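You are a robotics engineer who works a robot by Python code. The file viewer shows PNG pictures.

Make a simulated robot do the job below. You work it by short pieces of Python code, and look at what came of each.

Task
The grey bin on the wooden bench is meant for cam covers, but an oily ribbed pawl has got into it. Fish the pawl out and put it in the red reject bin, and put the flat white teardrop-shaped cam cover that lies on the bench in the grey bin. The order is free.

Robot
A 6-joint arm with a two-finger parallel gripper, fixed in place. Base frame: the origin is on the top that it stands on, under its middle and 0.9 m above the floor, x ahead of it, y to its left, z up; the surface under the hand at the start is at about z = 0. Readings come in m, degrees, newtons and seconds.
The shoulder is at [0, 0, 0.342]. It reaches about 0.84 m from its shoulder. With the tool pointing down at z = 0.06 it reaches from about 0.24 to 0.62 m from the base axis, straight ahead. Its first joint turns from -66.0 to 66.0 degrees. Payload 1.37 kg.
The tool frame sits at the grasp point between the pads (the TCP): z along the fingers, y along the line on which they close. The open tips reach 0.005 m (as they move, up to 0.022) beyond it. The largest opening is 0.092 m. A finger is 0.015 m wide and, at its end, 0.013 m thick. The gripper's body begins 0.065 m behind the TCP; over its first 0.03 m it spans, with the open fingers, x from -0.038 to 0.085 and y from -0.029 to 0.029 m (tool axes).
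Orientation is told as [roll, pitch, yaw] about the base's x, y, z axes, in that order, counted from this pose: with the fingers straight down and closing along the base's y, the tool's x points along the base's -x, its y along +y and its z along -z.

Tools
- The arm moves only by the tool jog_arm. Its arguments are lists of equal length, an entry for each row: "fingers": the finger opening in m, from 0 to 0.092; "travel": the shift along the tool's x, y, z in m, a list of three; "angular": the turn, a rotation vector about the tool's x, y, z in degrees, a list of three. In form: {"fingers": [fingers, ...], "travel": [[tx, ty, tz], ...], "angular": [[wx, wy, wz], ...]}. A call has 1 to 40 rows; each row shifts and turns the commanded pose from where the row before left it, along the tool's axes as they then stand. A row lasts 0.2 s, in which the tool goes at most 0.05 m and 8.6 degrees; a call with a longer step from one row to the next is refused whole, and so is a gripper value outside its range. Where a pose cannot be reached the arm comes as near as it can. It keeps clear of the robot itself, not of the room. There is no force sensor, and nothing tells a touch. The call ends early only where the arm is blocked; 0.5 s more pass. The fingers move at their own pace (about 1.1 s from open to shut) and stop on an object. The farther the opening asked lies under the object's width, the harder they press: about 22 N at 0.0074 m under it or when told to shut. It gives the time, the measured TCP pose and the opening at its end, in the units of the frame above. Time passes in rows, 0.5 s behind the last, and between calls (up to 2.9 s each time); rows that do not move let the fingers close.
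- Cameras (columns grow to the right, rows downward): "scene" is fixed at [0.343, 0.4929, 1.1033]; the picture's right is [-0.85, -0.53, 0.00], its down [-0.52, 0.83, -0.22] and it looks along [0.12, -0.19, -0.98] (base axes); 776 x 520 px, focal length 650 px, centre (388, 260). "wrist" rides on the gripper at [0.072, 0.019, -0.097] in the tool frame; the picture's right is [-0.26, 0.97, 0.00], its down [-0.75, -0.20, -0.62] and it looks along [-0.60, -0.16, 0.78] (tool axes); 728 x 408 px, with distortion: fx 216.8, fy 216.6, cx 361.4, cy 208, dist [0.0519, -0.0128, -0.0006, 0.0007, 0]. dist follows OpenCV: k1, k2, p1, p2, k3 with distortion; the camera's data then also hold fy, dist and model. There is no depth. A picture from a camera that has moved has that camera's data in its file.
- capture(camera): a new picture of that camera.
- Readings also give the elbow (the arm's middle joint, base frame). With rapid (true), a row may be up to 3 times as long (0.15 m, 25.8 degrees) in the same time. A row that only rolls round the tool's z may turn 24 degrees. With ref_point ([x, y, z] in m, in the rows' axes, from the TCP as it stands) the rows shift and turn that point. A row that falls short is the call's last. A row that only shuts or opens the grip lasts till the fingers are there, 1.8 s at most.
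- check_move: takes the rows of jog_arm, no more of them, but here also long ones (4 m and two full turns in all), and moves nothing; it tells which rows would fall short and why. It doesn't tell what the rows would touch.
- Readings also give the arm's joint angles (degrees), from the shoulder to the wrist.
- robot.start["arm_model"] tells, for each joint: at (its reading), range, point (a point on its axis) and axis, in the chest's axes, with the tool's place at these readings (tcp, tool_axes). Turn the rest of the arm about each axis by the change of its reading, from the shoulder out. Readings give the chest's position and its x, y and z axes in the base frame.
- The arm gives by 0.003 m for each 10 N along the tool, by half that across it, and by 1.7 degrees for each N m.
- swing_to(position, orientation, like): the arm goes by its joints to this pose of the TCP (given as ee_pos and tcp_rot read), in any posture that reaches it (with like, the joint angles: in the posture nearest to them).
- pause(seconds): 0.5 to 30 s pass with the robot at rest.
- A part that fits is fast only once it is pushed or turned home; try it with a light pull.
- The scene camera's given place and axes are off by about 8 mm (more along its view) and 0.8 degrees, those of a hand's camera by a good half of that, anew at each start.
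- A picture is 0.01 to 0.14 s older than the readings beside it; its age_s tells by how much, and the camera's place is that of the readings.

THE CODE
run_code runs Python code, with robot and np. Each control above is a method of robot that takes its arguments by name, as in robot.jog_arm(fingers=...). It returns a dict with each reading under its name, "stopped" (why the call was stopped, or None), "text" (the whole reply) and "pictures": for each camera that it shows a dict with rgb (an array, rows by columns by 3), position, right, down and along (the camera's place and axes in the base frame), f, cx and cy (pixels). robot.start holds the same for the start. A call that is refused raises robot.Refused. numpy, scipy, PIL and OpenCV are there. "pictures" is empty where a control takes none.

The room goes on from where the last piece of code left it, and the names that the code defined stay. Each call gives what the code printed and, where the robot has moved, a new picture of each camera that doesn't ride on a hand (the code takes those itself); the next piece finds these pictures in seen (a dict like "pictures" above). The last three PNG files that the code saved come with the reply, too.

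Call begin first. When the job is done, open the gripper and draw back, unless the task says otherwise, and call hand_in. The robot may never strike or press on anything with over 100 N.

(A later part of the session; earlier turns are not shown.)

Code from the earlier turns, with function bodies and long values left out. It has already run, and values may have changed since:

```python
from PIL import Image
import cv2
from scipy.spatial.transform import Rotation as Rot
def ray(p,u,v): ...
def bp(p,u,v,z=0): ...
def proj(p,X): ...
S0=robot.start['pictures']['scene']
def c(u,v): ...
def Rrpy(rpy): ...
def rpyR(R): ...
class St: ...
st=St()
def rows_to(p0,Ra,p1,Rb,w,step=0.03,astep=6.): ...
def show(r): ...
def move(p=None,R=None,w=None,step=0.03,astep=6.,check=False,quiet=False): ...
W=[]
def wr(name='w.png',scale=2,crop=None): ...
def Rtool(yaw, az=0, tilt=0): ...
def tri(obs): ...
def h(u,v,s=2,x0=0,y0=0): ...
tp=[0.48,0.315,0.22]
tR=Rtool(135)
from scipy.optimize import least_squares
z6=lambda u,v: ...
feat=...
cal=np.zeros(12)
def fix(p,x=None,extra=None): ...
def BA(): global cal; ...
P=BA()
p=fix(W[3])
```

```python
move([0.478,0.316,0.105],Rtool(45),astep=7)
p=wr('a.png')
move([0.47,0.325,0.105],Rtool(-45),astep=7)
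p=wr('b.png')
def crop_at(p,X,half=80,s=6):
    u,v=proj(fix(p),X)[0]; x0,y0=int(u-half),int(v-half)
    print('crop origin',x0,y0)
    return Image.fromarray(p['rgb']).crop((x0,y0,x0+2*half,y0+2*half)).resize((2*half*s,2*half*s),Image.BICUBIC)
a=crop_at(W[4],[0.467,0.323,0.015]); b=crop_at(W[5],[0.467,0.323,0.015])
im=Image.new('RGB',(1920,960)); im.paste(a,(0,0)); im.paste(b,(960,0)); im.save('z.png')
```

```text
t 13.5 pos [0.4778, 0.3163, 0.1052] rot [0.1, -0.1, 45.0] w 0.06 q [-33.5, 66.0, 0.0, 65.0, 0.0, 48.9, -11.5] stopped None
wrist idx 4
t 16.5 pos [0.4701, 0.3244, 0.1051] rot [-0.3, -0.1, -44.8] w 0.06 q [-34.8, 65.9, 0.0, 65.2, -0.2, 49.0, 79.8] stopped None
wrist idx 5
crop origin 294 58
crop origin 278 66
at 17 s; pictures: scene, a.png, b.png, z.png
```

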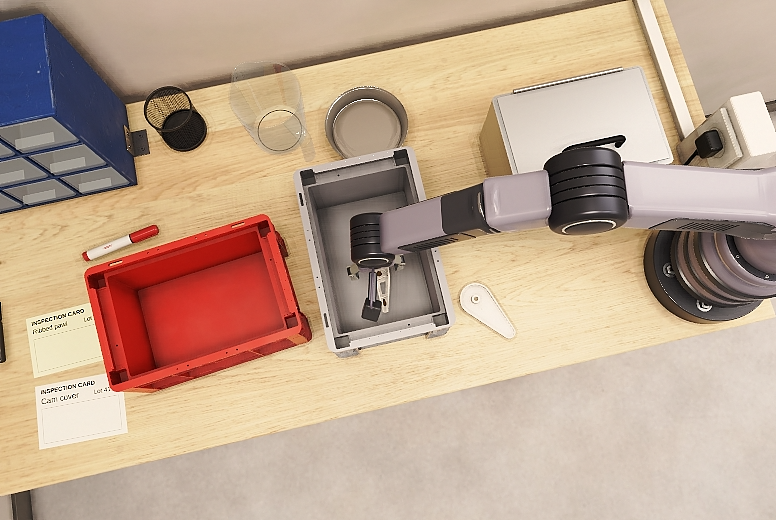

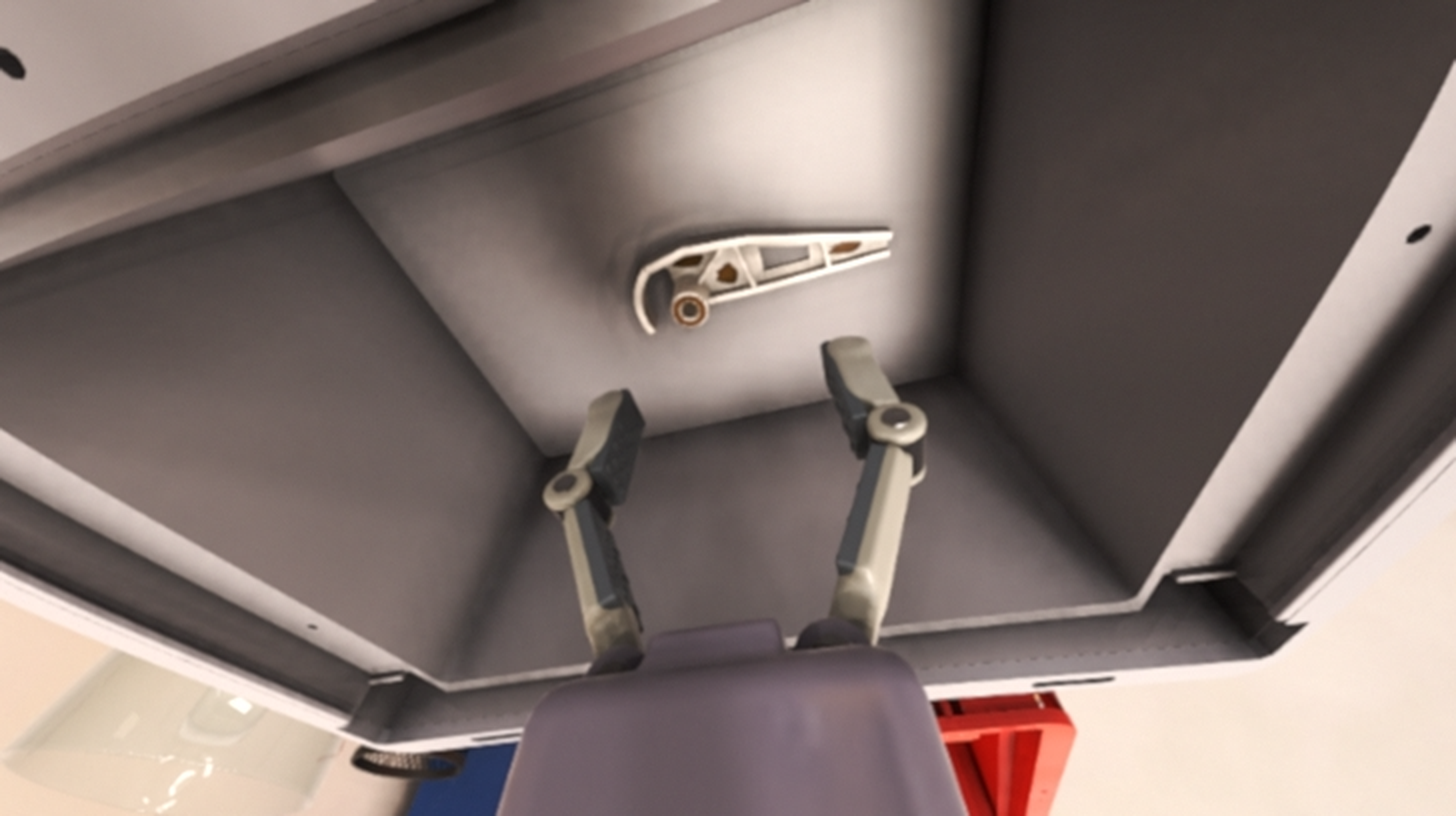

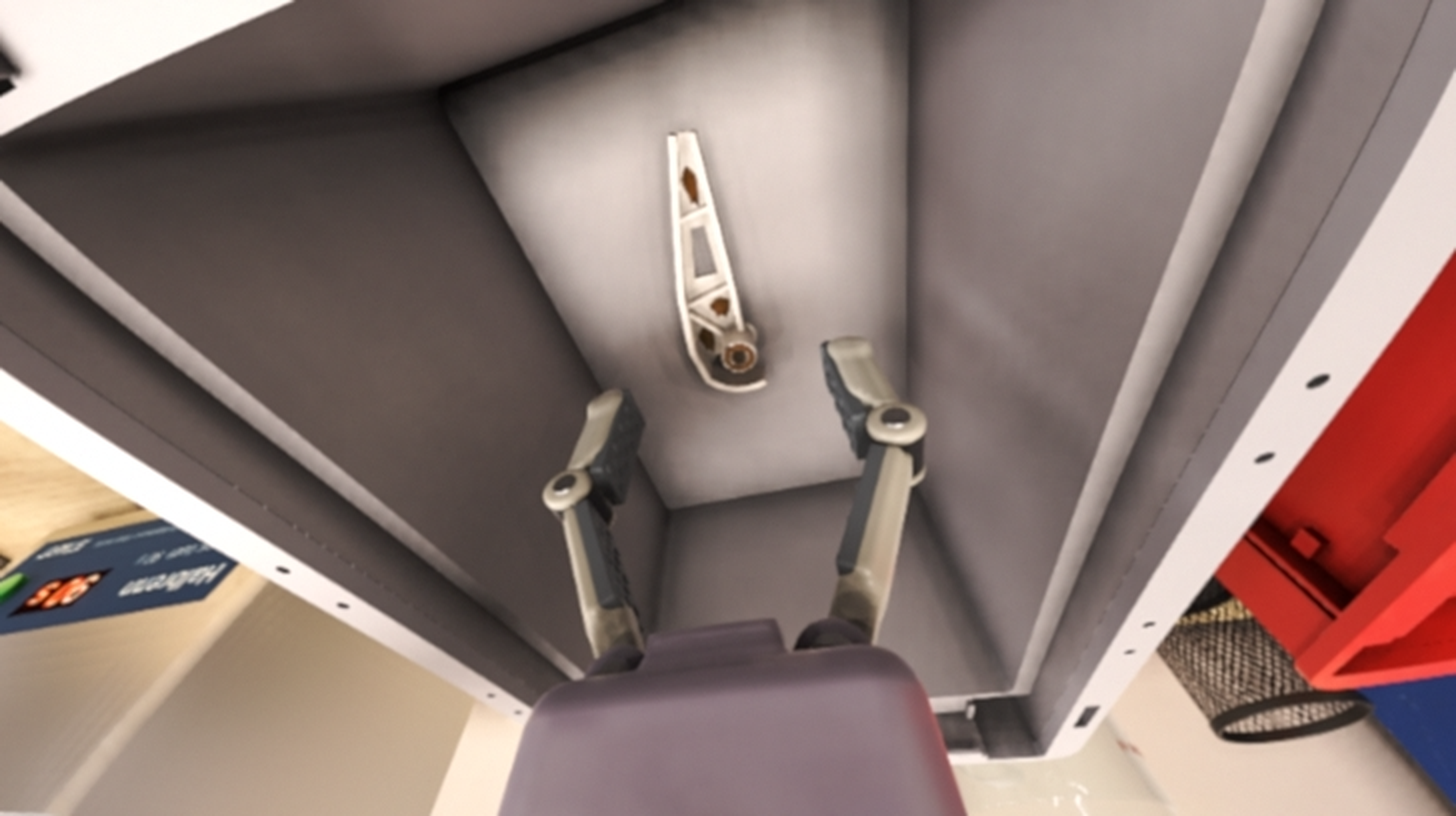

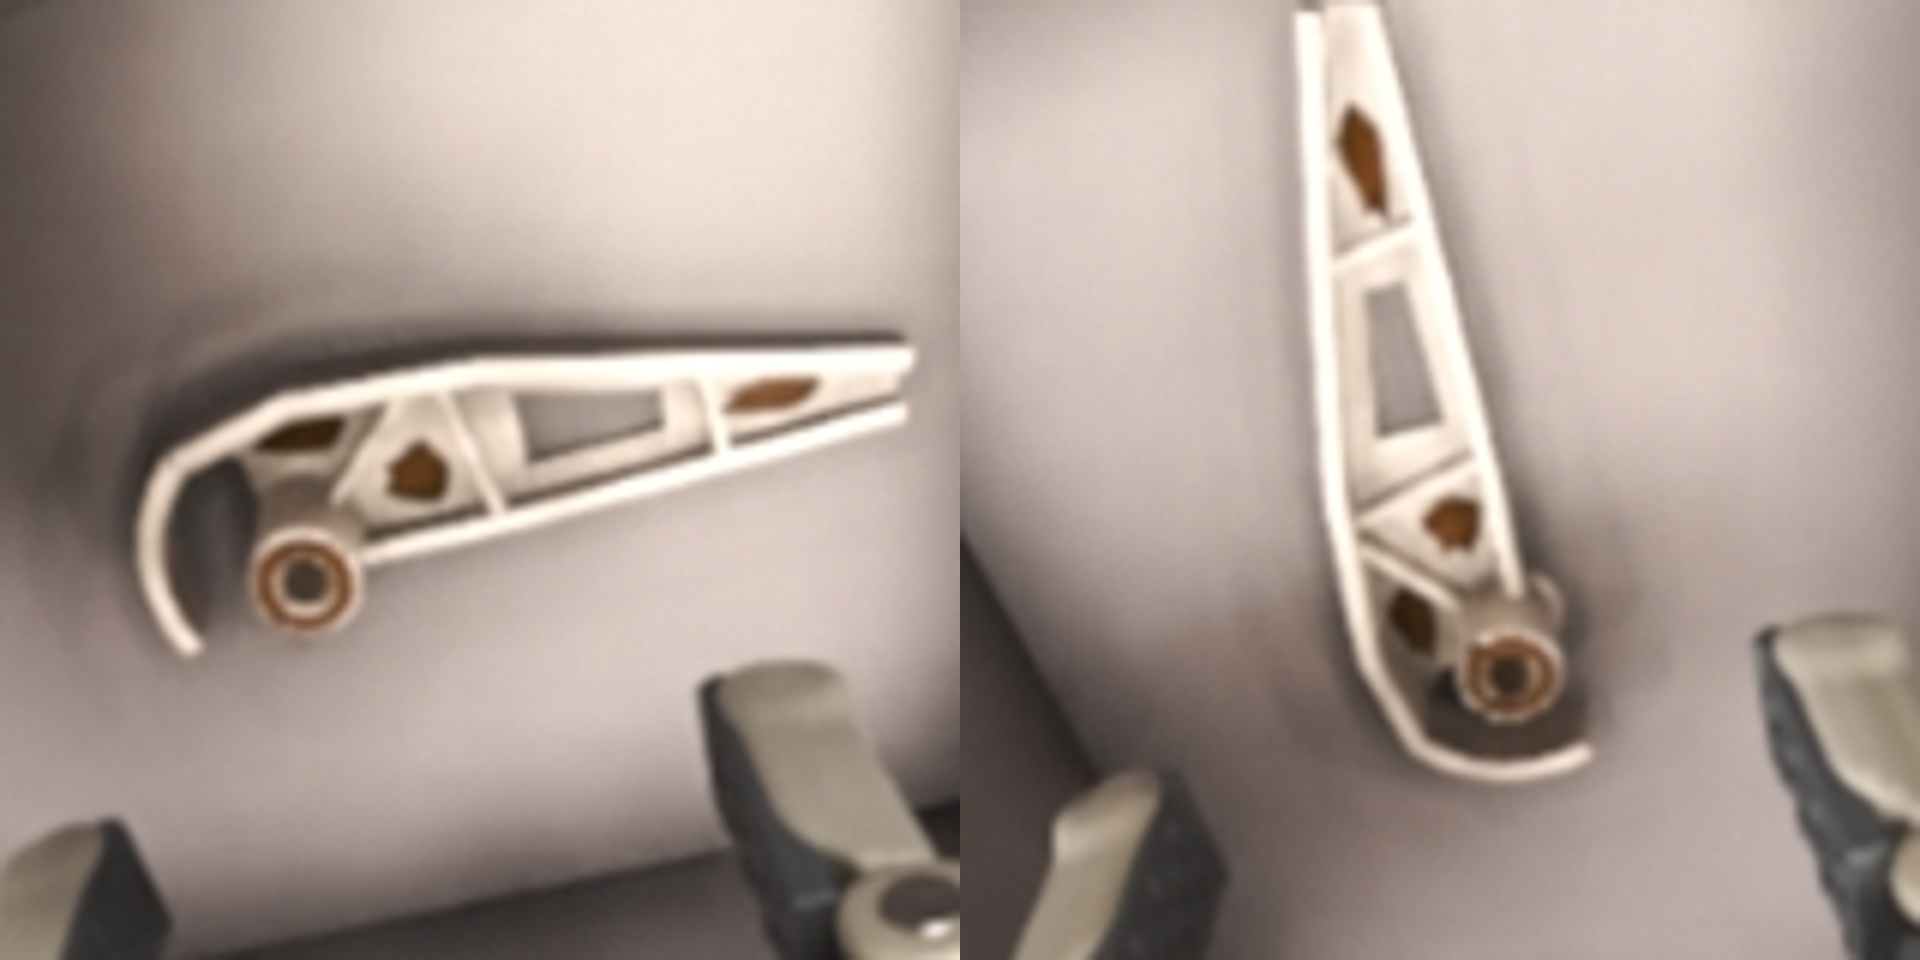

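```python
za=lambda u,v:h(u,v,6,294,58); zb=lambda u,v:h(u-960,v,6,278,66)
feat['boss']+=[(4,za(305,581)),(5,zb(1509,674))]
feat['hook']+=[(4,za(195,652)),(5,zb(1590,750))]
del feat['tail']
feat['tailR']=[(3,z6(497,830)),(4,za(912,357)),(5,zb(1306,14))]
feat['tailL']=[(3,z6(457,833)),(4,za(906,411)),(5,zb(1370,8))]
feat['R0']=[(3,z6(460,218)),(4,za(174,470)),(5,zb(1422,748))]
feat['R1']=[(3,z6(514,362)),(4,za(287,408)),(5,zb(1368,662))]
feat['R2']=[(3,z6(526,535)),(4,za(480,370)),(5,zb(1331,490))]
feat['Lrib']=[(3,z6(376,540)),(4,za(503,520)),(5,zb(1484,460))]
feat['oil']=[(3,z6(408,457)),(4,za(418,473)),(5,zb(1455,523))]
feat['A']+=[(5,h(283,570))];feat['B']+=[(5,h(343,605))];feat['C']+=[(5,h(491,695))];feat['D']+=[(5,h(518,712))]
feat['H']+=[(5,h(1318,381))];feat['G']+=[(5,h(1264,458))];feat['F']+=[(5,h(1149,625))];feat['E']+=[(5,h(1130,652))]
feat['f1']+=[(4,h(957,374))]; feat['f3']+=[(4,h(546,457))]
feat['f2']=[(1,h(856,190)),(2,h(862,328)),(3,h(910,400)),(5,h(441,92))][1:]
feat['f4']=[('S',c(495,247)),(5,h(669,509))]
P=BA()
for n in P: print(n,P[n])
ang=lambda a,b:np.degrees(np.arctan2(*(P[b]-P[a])[1::-1]))
print(ang('R0','R1'),ang('R1','R2'),ang('R2','tailR'),ang('Lrib','tailL'),ang('D','A'),ang('E','H'))
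def ortho(p,cx,cy,z,half=0.07,n=700,yaw=0):
    g=np.linspace(-half,half,n); U,V=np.meshgrid(g,-g); a=np.radians(yaw)
    X=np.stack([cx+U*np.cos(a)-V*np.sin(a),cy+U*np.sin(a)+V*np.cos(a),np.full_like(U,z)],-1).reshape(-1,3)
    uv=proj(fix(p),X).reshape(n,n,2).astype(np.float32)
    im=cv2.remap(p['rgb'],uv[...,0],uv[...,1],cv2.INTER_CUBIC)
    for k in np.arange(-np.floor(half*100),np.floor(half*100)+1):
        i=int(round((k/100+half)/(2*half)*(n-1)))
        col=(255,0,0) if k==0 else (0,120,255)
        im[i,::4]=col; im[::4,i]=col
    return im
Image.fromarray(np.hstack([ortho(W[i],0.475,0.315,0.018,yaw=45) for i in (3,4,5)])).save('z.png')
```

```text
cal [ 0.0054  0.      0.0013  0.0005 -0.0086 -0.0002 -0.0035 -0.0004  0.0189
  0.0033  0.0016  0.0072] rms 0.548499355612409
boss [0.4894 0.3046 0.0252]
hook [0.5102 0.296  0.0205]
A [0.3912 0.271  0.1462]
B [0.4024 0.2598 0.1463]
C [0.4449 0.2178 0.1463]
D [0.4562 0.2064 0.1463]
E [0.5873 0.3388 0.1463]
F [0.5759 0.35   0.1463]
G [0.5333 0.392  0.1464]
H [0.522  0.4033 0.1464]
f1 [0.4612 0.4464 0.0074]
f3 [0.6309 0.2758 0.0064]
cb [0.3075 0.2622 0.0094]
tailR [0.4248 0.3643 0.0133]
tailL [0.4309 0.3686 0.0134]
R0 [0.4859 0.2819 0.0198]
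R1 [0.4702 0.2925 0.0206]
R2 [0.4535 0.3136 0.0168]
Lrib [0.4716 0.3277 0.0124]
oil [0.4734 0.3148 0.008 ]
f2 [0.3477 0.3322 0.0032]
f4 [0.5177 0.1638 0.0059]
146.06147325360178 128.39484141198835 119.52074423017902 134.87369932504535 135.21020216168043 135.33814480792867
at 17 s; pictures: none, as the robot has not moved
```

View /workdir/runs/start0/z.png

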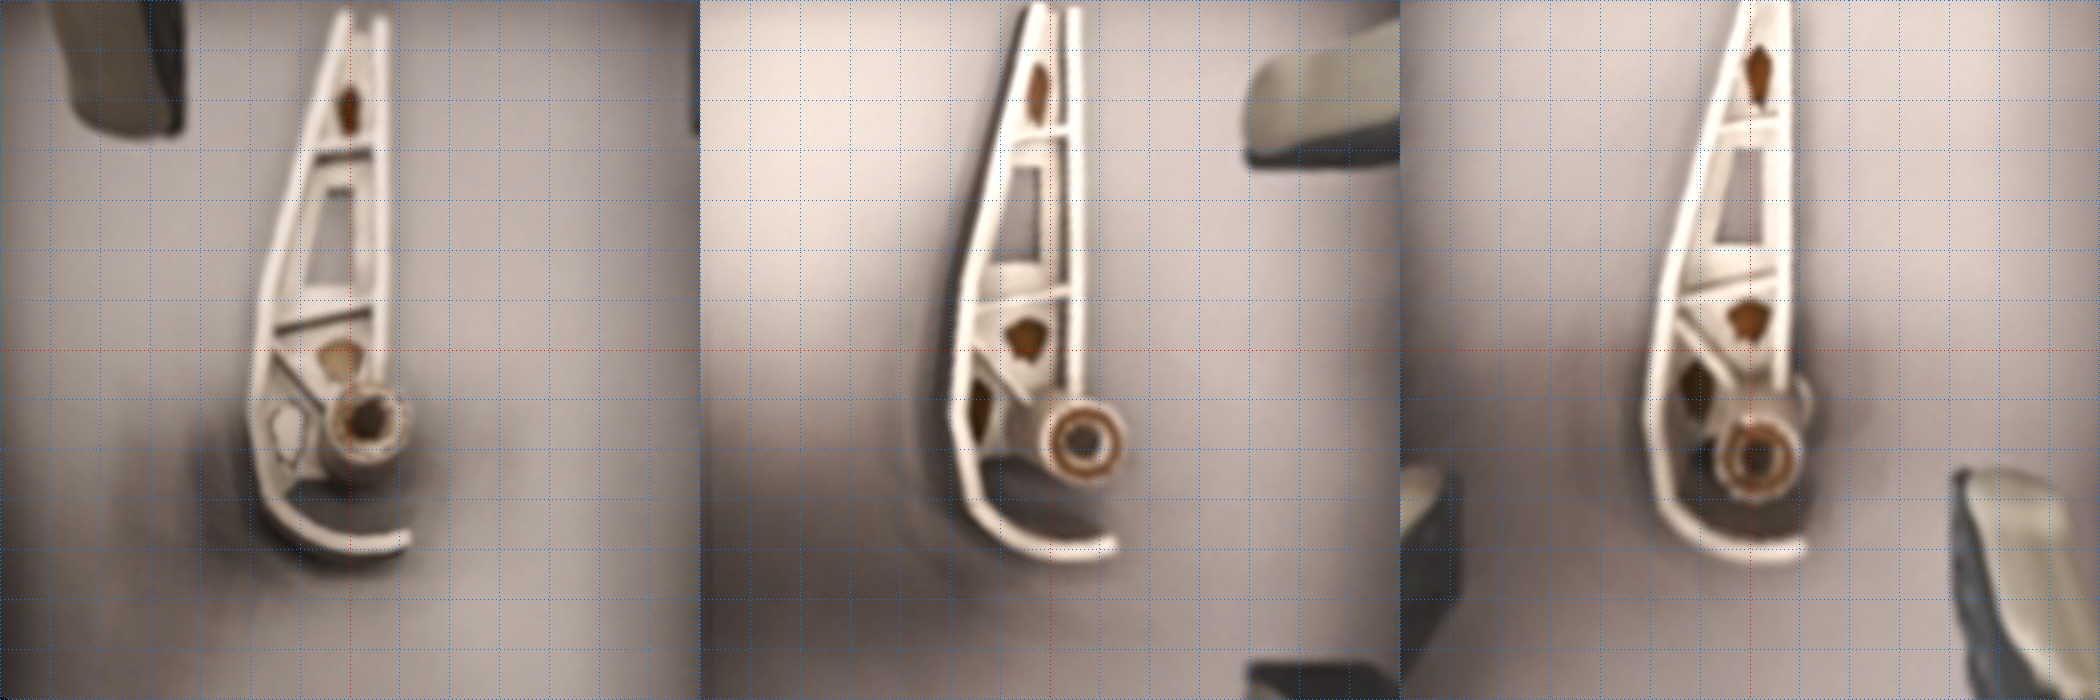

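```python
G=np.array([0.4856,0.2990])
move([*G,0.105],Rtool(50),astep=7)
move([*G,0.105],Rtool(146),w=0.052,astep=7)
move([*G,0.06],step=0.015)
p=wr('a.png')
def overlay(p,pts,name,crop=(260,100,480,300),s=5):
    im=cv2.resize(p['rgb'][crop[1]:crop[3],crop[0]:crop[2]],None,fx=s,fy=s,interpolation=cv2.INTER_CUBIC)
    for u,v in proj(fix(p),np.array(pts)):
        cv2.circle(im,(int((u-crop[0]+.5)*s),int((v-crop[1]+.5)*s)),3,(0,255,0),-1)
    Image.fromarray(im).save(name)
T=lambda p,v:p['tcp']+p['R']@np.array(v)
pts=[P[k] for k in('boss','hook','R0','R1','R2','tailL','tailR')]+[T(p,[x,y,z]) for x in(-.0075,.0075) for y in(-.026,.026) for z in (0.02,0.0)]
overlay(p,pts,'z.png')
```

```text
t 19.7 pos [0.4861, 0.2979, 0.1062] rot [0.0, -0.2, 50.3] w 0.06 q [-31.6, 65.4, 0.0, 66.3, 0.1, 48.0, -18.8] stopped None
t 22.9 pos [0.4846, 0.2994, 0.1039] rot [-0.1, 0.1, 146.2] w 0.0519 q [-31.7, 65.6, 0.0, 66.2, -0.1, 48.2, -114.4] stopped None
t 23.9 pos [0.4847, 0.2993, 0.058] rot [-0.1, 0.1, 146.0] w 0.0519 q [-31.7, 70.9, 0.0, 64.0, -0.1, 44.9, -114.2] stopped None
wrist idx 6
at 24 s; pictures: scene, a.png, z.png
```

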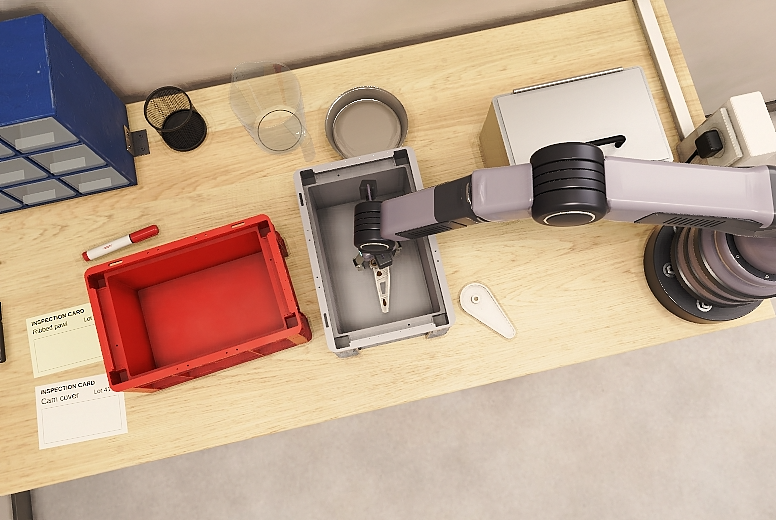

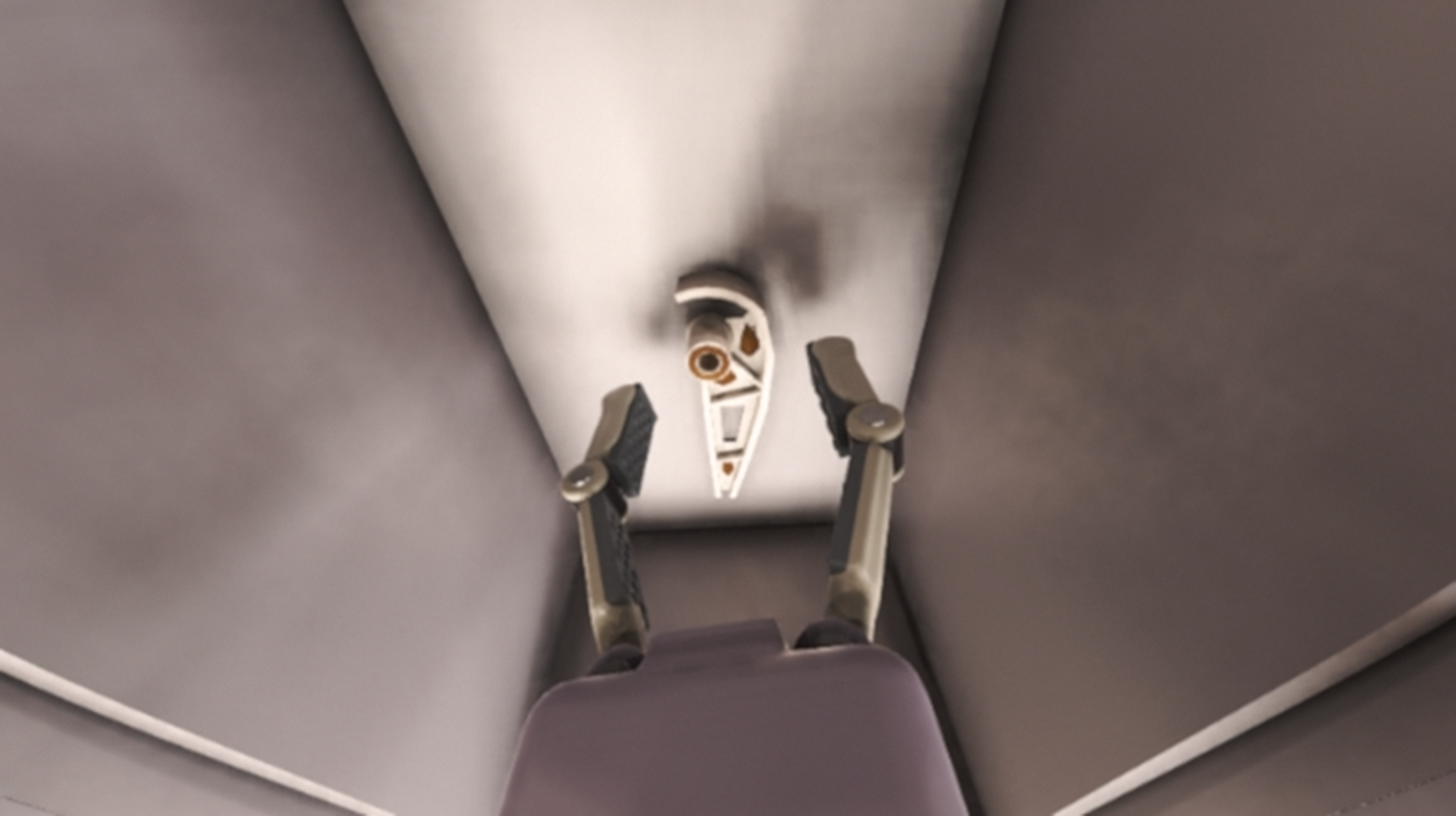

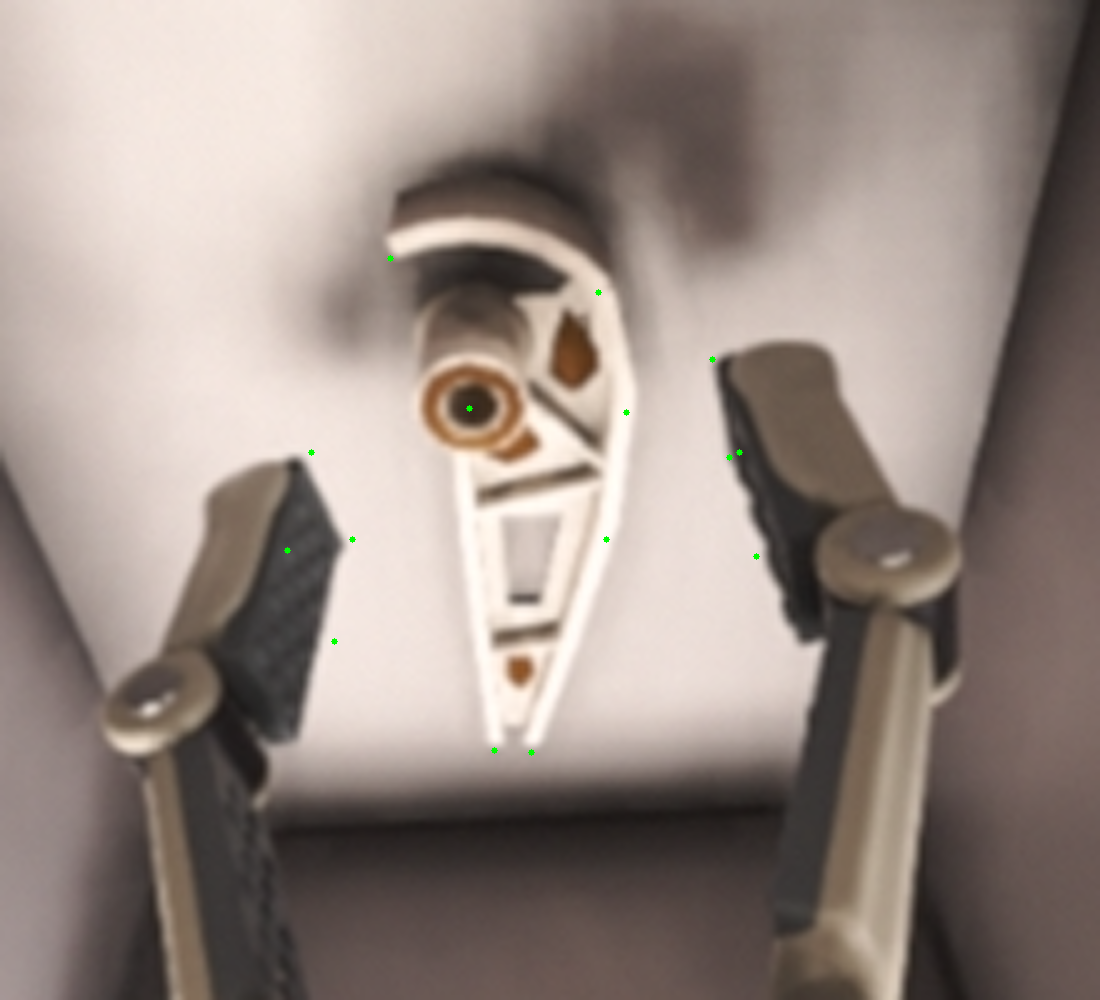

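```python
move([G[0]+0.0008,G[1]-0.0003,0.032],step=0.007)
p=wr('a.png')
pts=[P[k] for k in('boss','hook','R0','R1','R2','tailL','tailR')]+[T(p,[x,y,z]) for x in(-.0075,.0075) for y in(-.026,.026) for z in (0.02,0.0)]
overlay(p,pts,'z.png')
```

```text
t 25.3 pos [0.4853, 0.2983, 0.031] rot [-0.1, 0.1, 146.0] w 0.0519 q [-31.5, 74.5, 0.0, 61.9, -0.1, 43.4, -114.4] stopped None
wrist idx 7
at 25 s; pictures: scene, a.png, z.png
```

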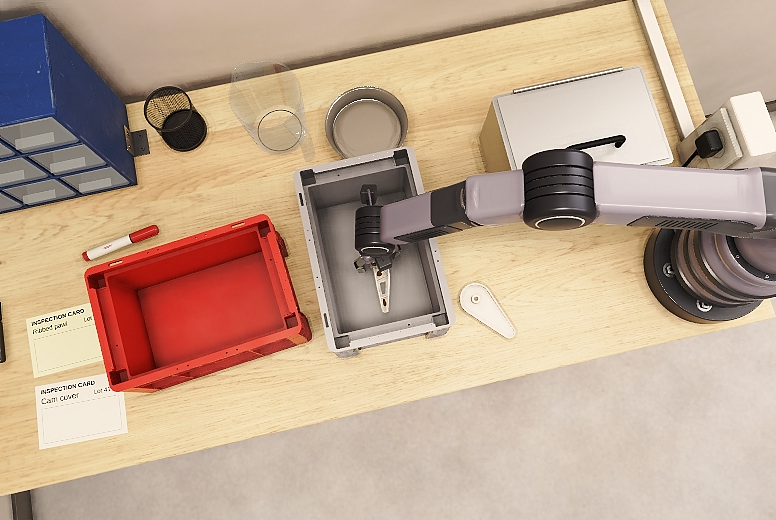

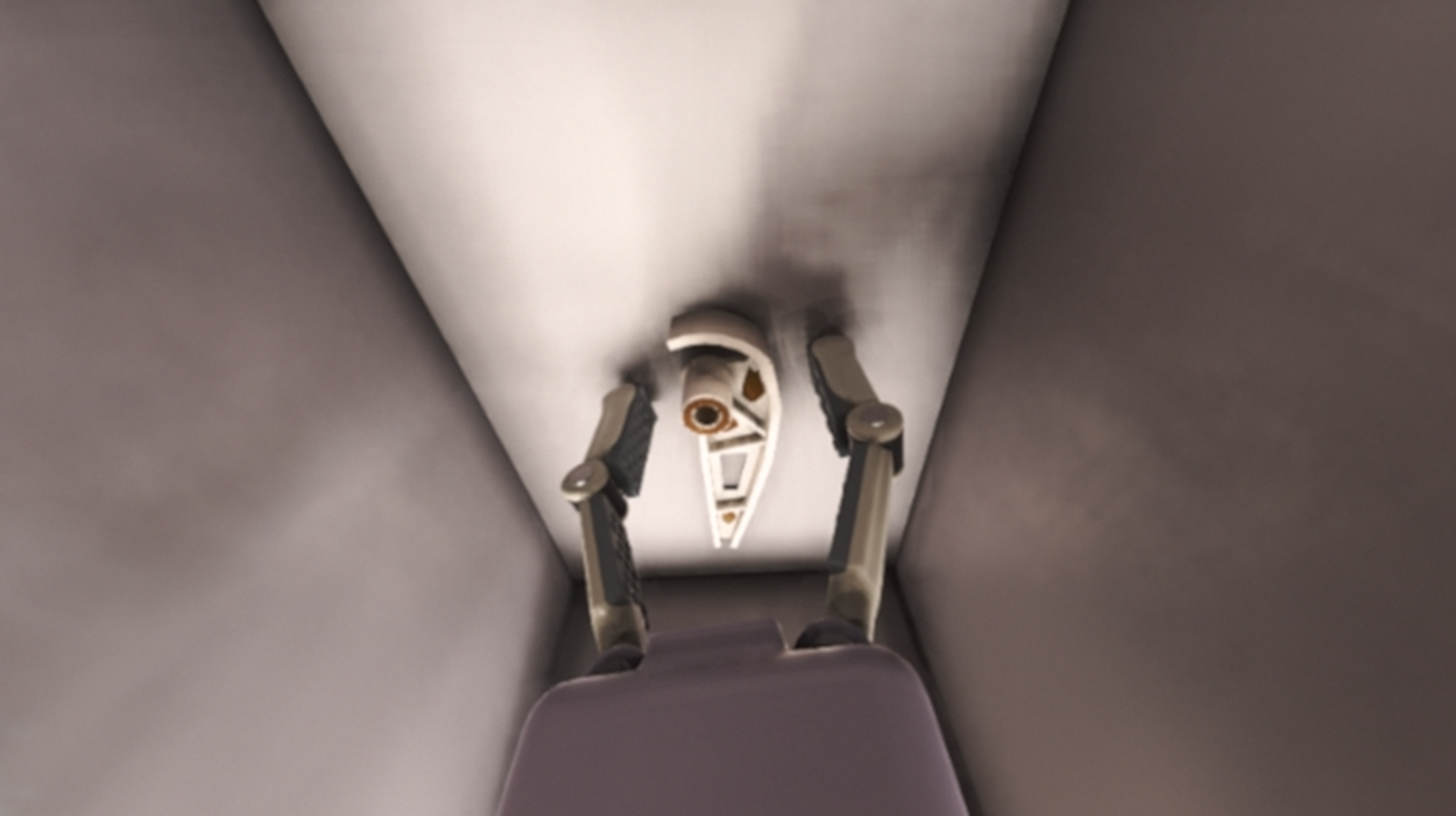

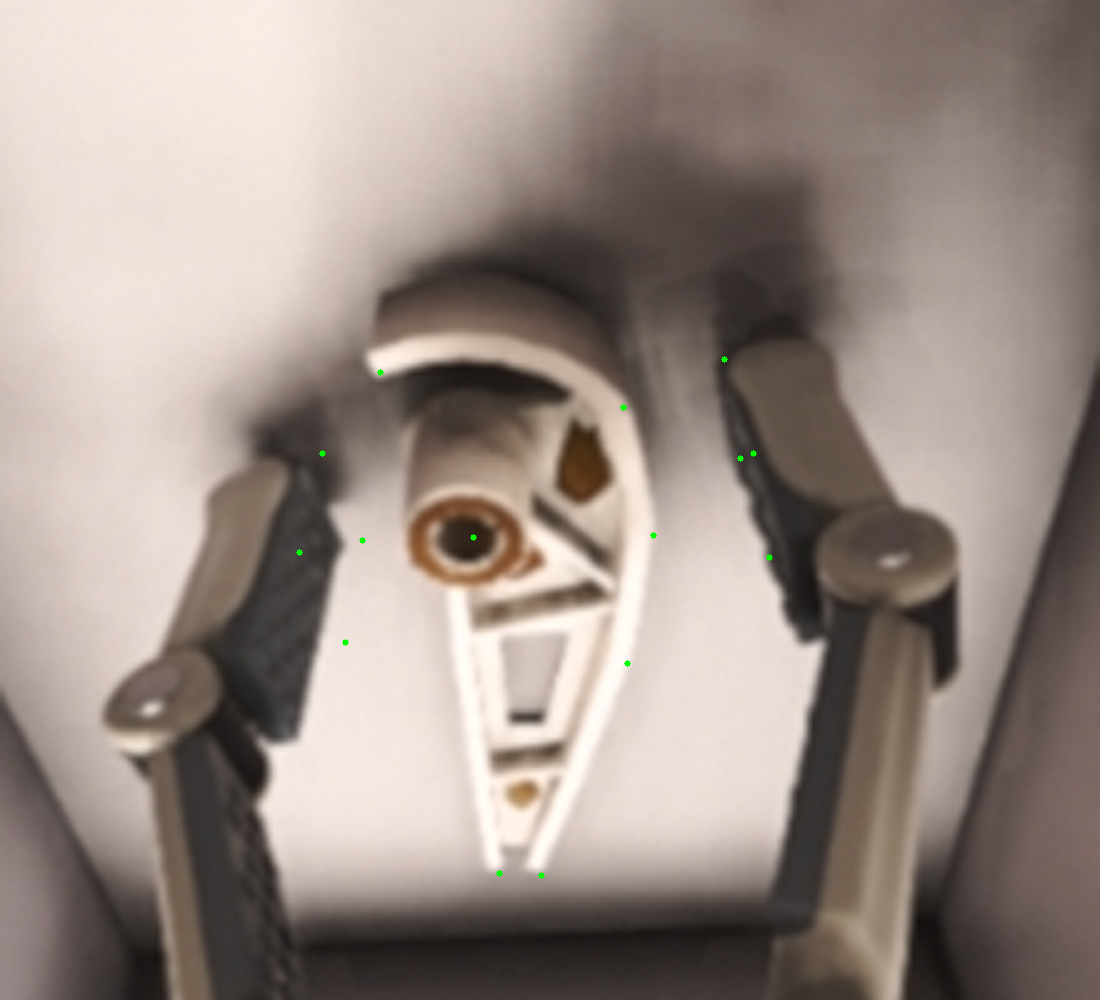

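```python
move([st.p[0],st.p[1],0.031],w=0.036)
move(w=0.026)
move(w=0.015)
p=wr('a.png',5,(260,100,480,300))
move([st.p[0],st.p[1],0.065],step=0.006)
p=wr('b.png',5,(260,100,480,300))
```

```text
t 26.1 pos [0.4863, 0.2974, 0.0303] rot [-0.1, 0.1, 146.0] w 0.036 q [-31.5, 74.7, 0.0, 61.8, -0.1, 43.4, -114.4] stopped None
t 26.9 pos [0.4863, 0.2974, 0.0304] rot [-0.1, 0.1, 146.0] w 0.0303 q [-31.5, 74.7, 0.0, 61.8, -0.1, 43.3, -114.4] stopped None
t 27.5 pos [0.4863, 0.2974, 0.0304] rot [-0.1, 0.1, 146.0] w 0.0303 q [-31.5, 74.7, 0.0, 61.8, -0.1, 43.3, -114.4] stopped None
wrist idx 8
t 29.0 pos [0.486, 0.2985, 0.0639] rot [-0.1, 0.1, 146.0] w 0.0303 q [-31.6, 70.3, 0.0, 64.3, -0.1, 45.3, -114.3] stopped None
wrist idx 9
at 29 s; pictures: scene, a.png, b.png
```

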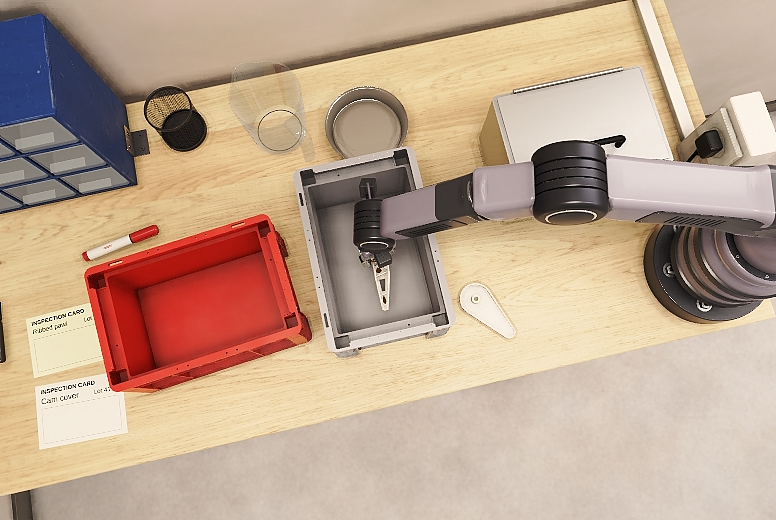

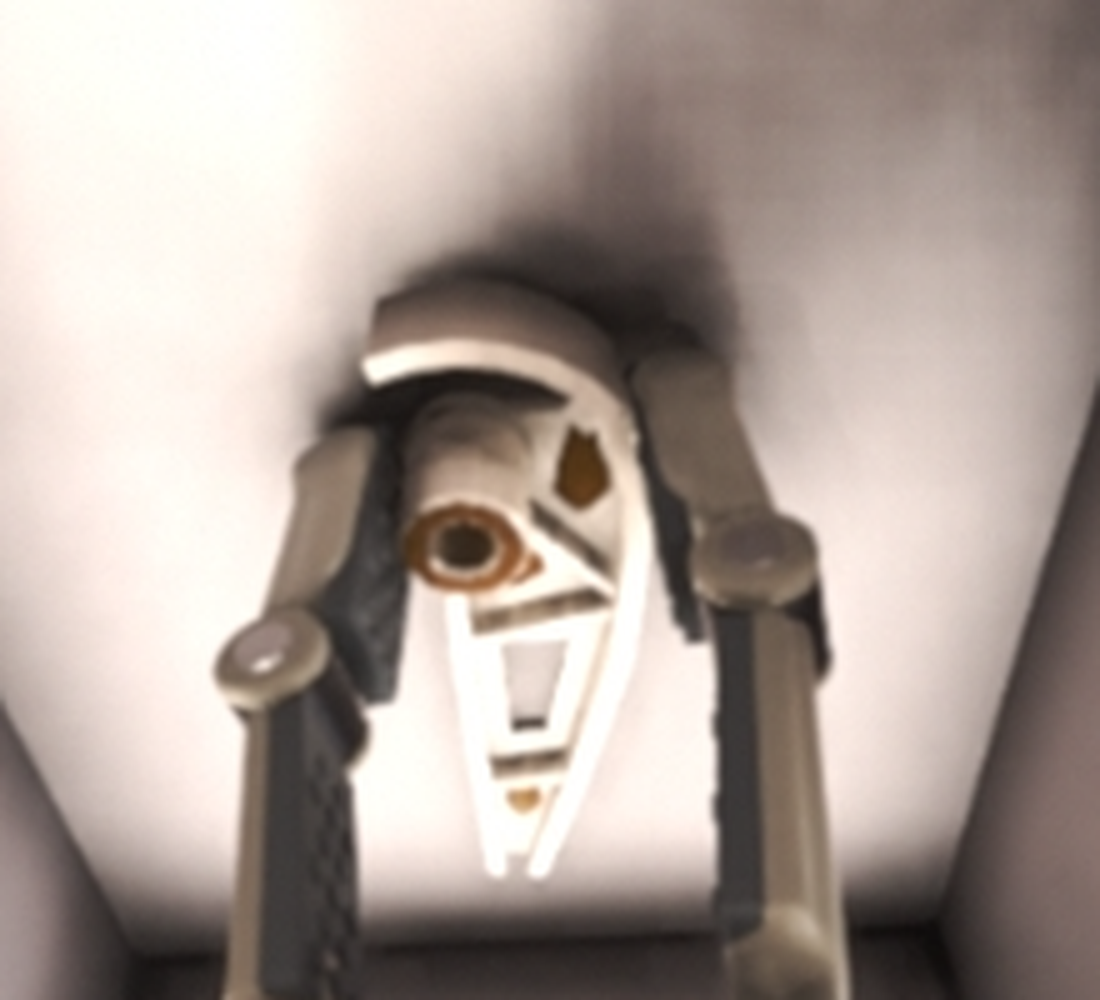

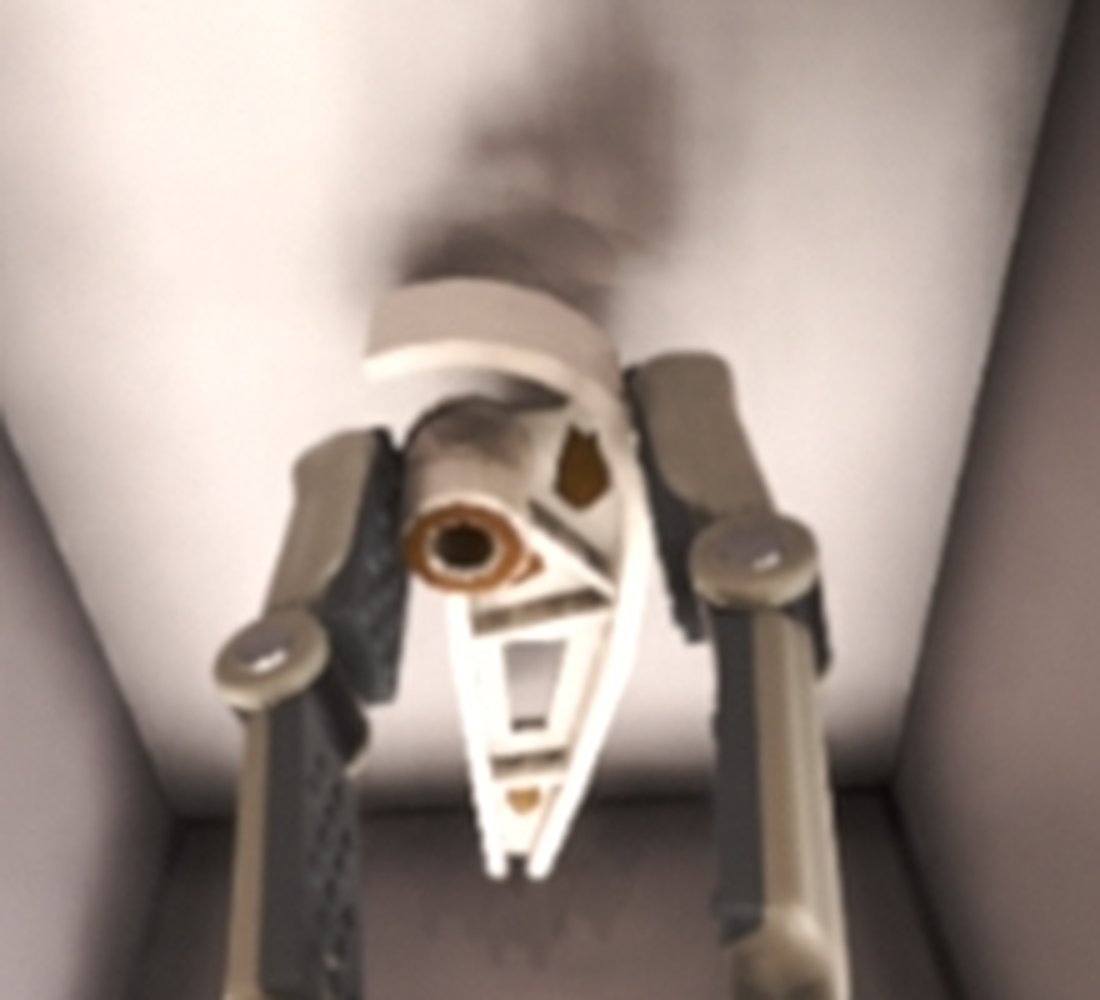

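```python
gp=np.array([0.4858,0.2985,0.0304]); gR=Rrpy([0,0,146])
pawl=np.array([gR.T@(X-gp) for k in('boss','hook','R0','R1','R2','Lrib','tailL','tailR') for X in (P[k],np.r_[P[k][:2],0.005])])
print(pawl)
move([st.p[0],st.p[1],0.27],step=0.015)
p=wr('a.png')
Image.fromarray(S0['rgb']).crop((70,200,330,410)).resize((1300,1050),Image.BICUBIC).save('s.png')
```

```text
[[-0.0004 -0.0071  0.0052]
 [-0.0004 -0.0071  0.0254]
 [ 0.0216 -0.0116  0.0099]
 [ 0.0216 -0.0116  0.0254]
 [ 0.0094  0.0137  0.0106]
 [ 0.0094  0.0137  0.0254]
 [-0.0096  0.0137  0.0098]
 [-0.0096  0.0137  0.0254]
 [-0.0352  0.0056  0.0136]
 [-0.0352  0.0056  0.0254]
 [-0.0281 -0.0163  0.018 ]
 [-0.0281 -0.0163  0.0254]
 [-0.0848 -0.0274  0.017 ]
 [-0.0848 -0.0274  0.0254]
 [-0.0874 -0.0204  0.0171]
 [-0.0874 -0.0204  0.0254]]
t 32.3 pos [0.4845, 0.2975, 0.2701] rot [-0.1, 0.2, 146.0] w 0.0303 q [-31.6, 51.0, 0.0, 61.6, -0.1, 67.2, -114.3] stopped None
wrist idx 10
at 32 s; pictures: scene, a.png, s.png
```

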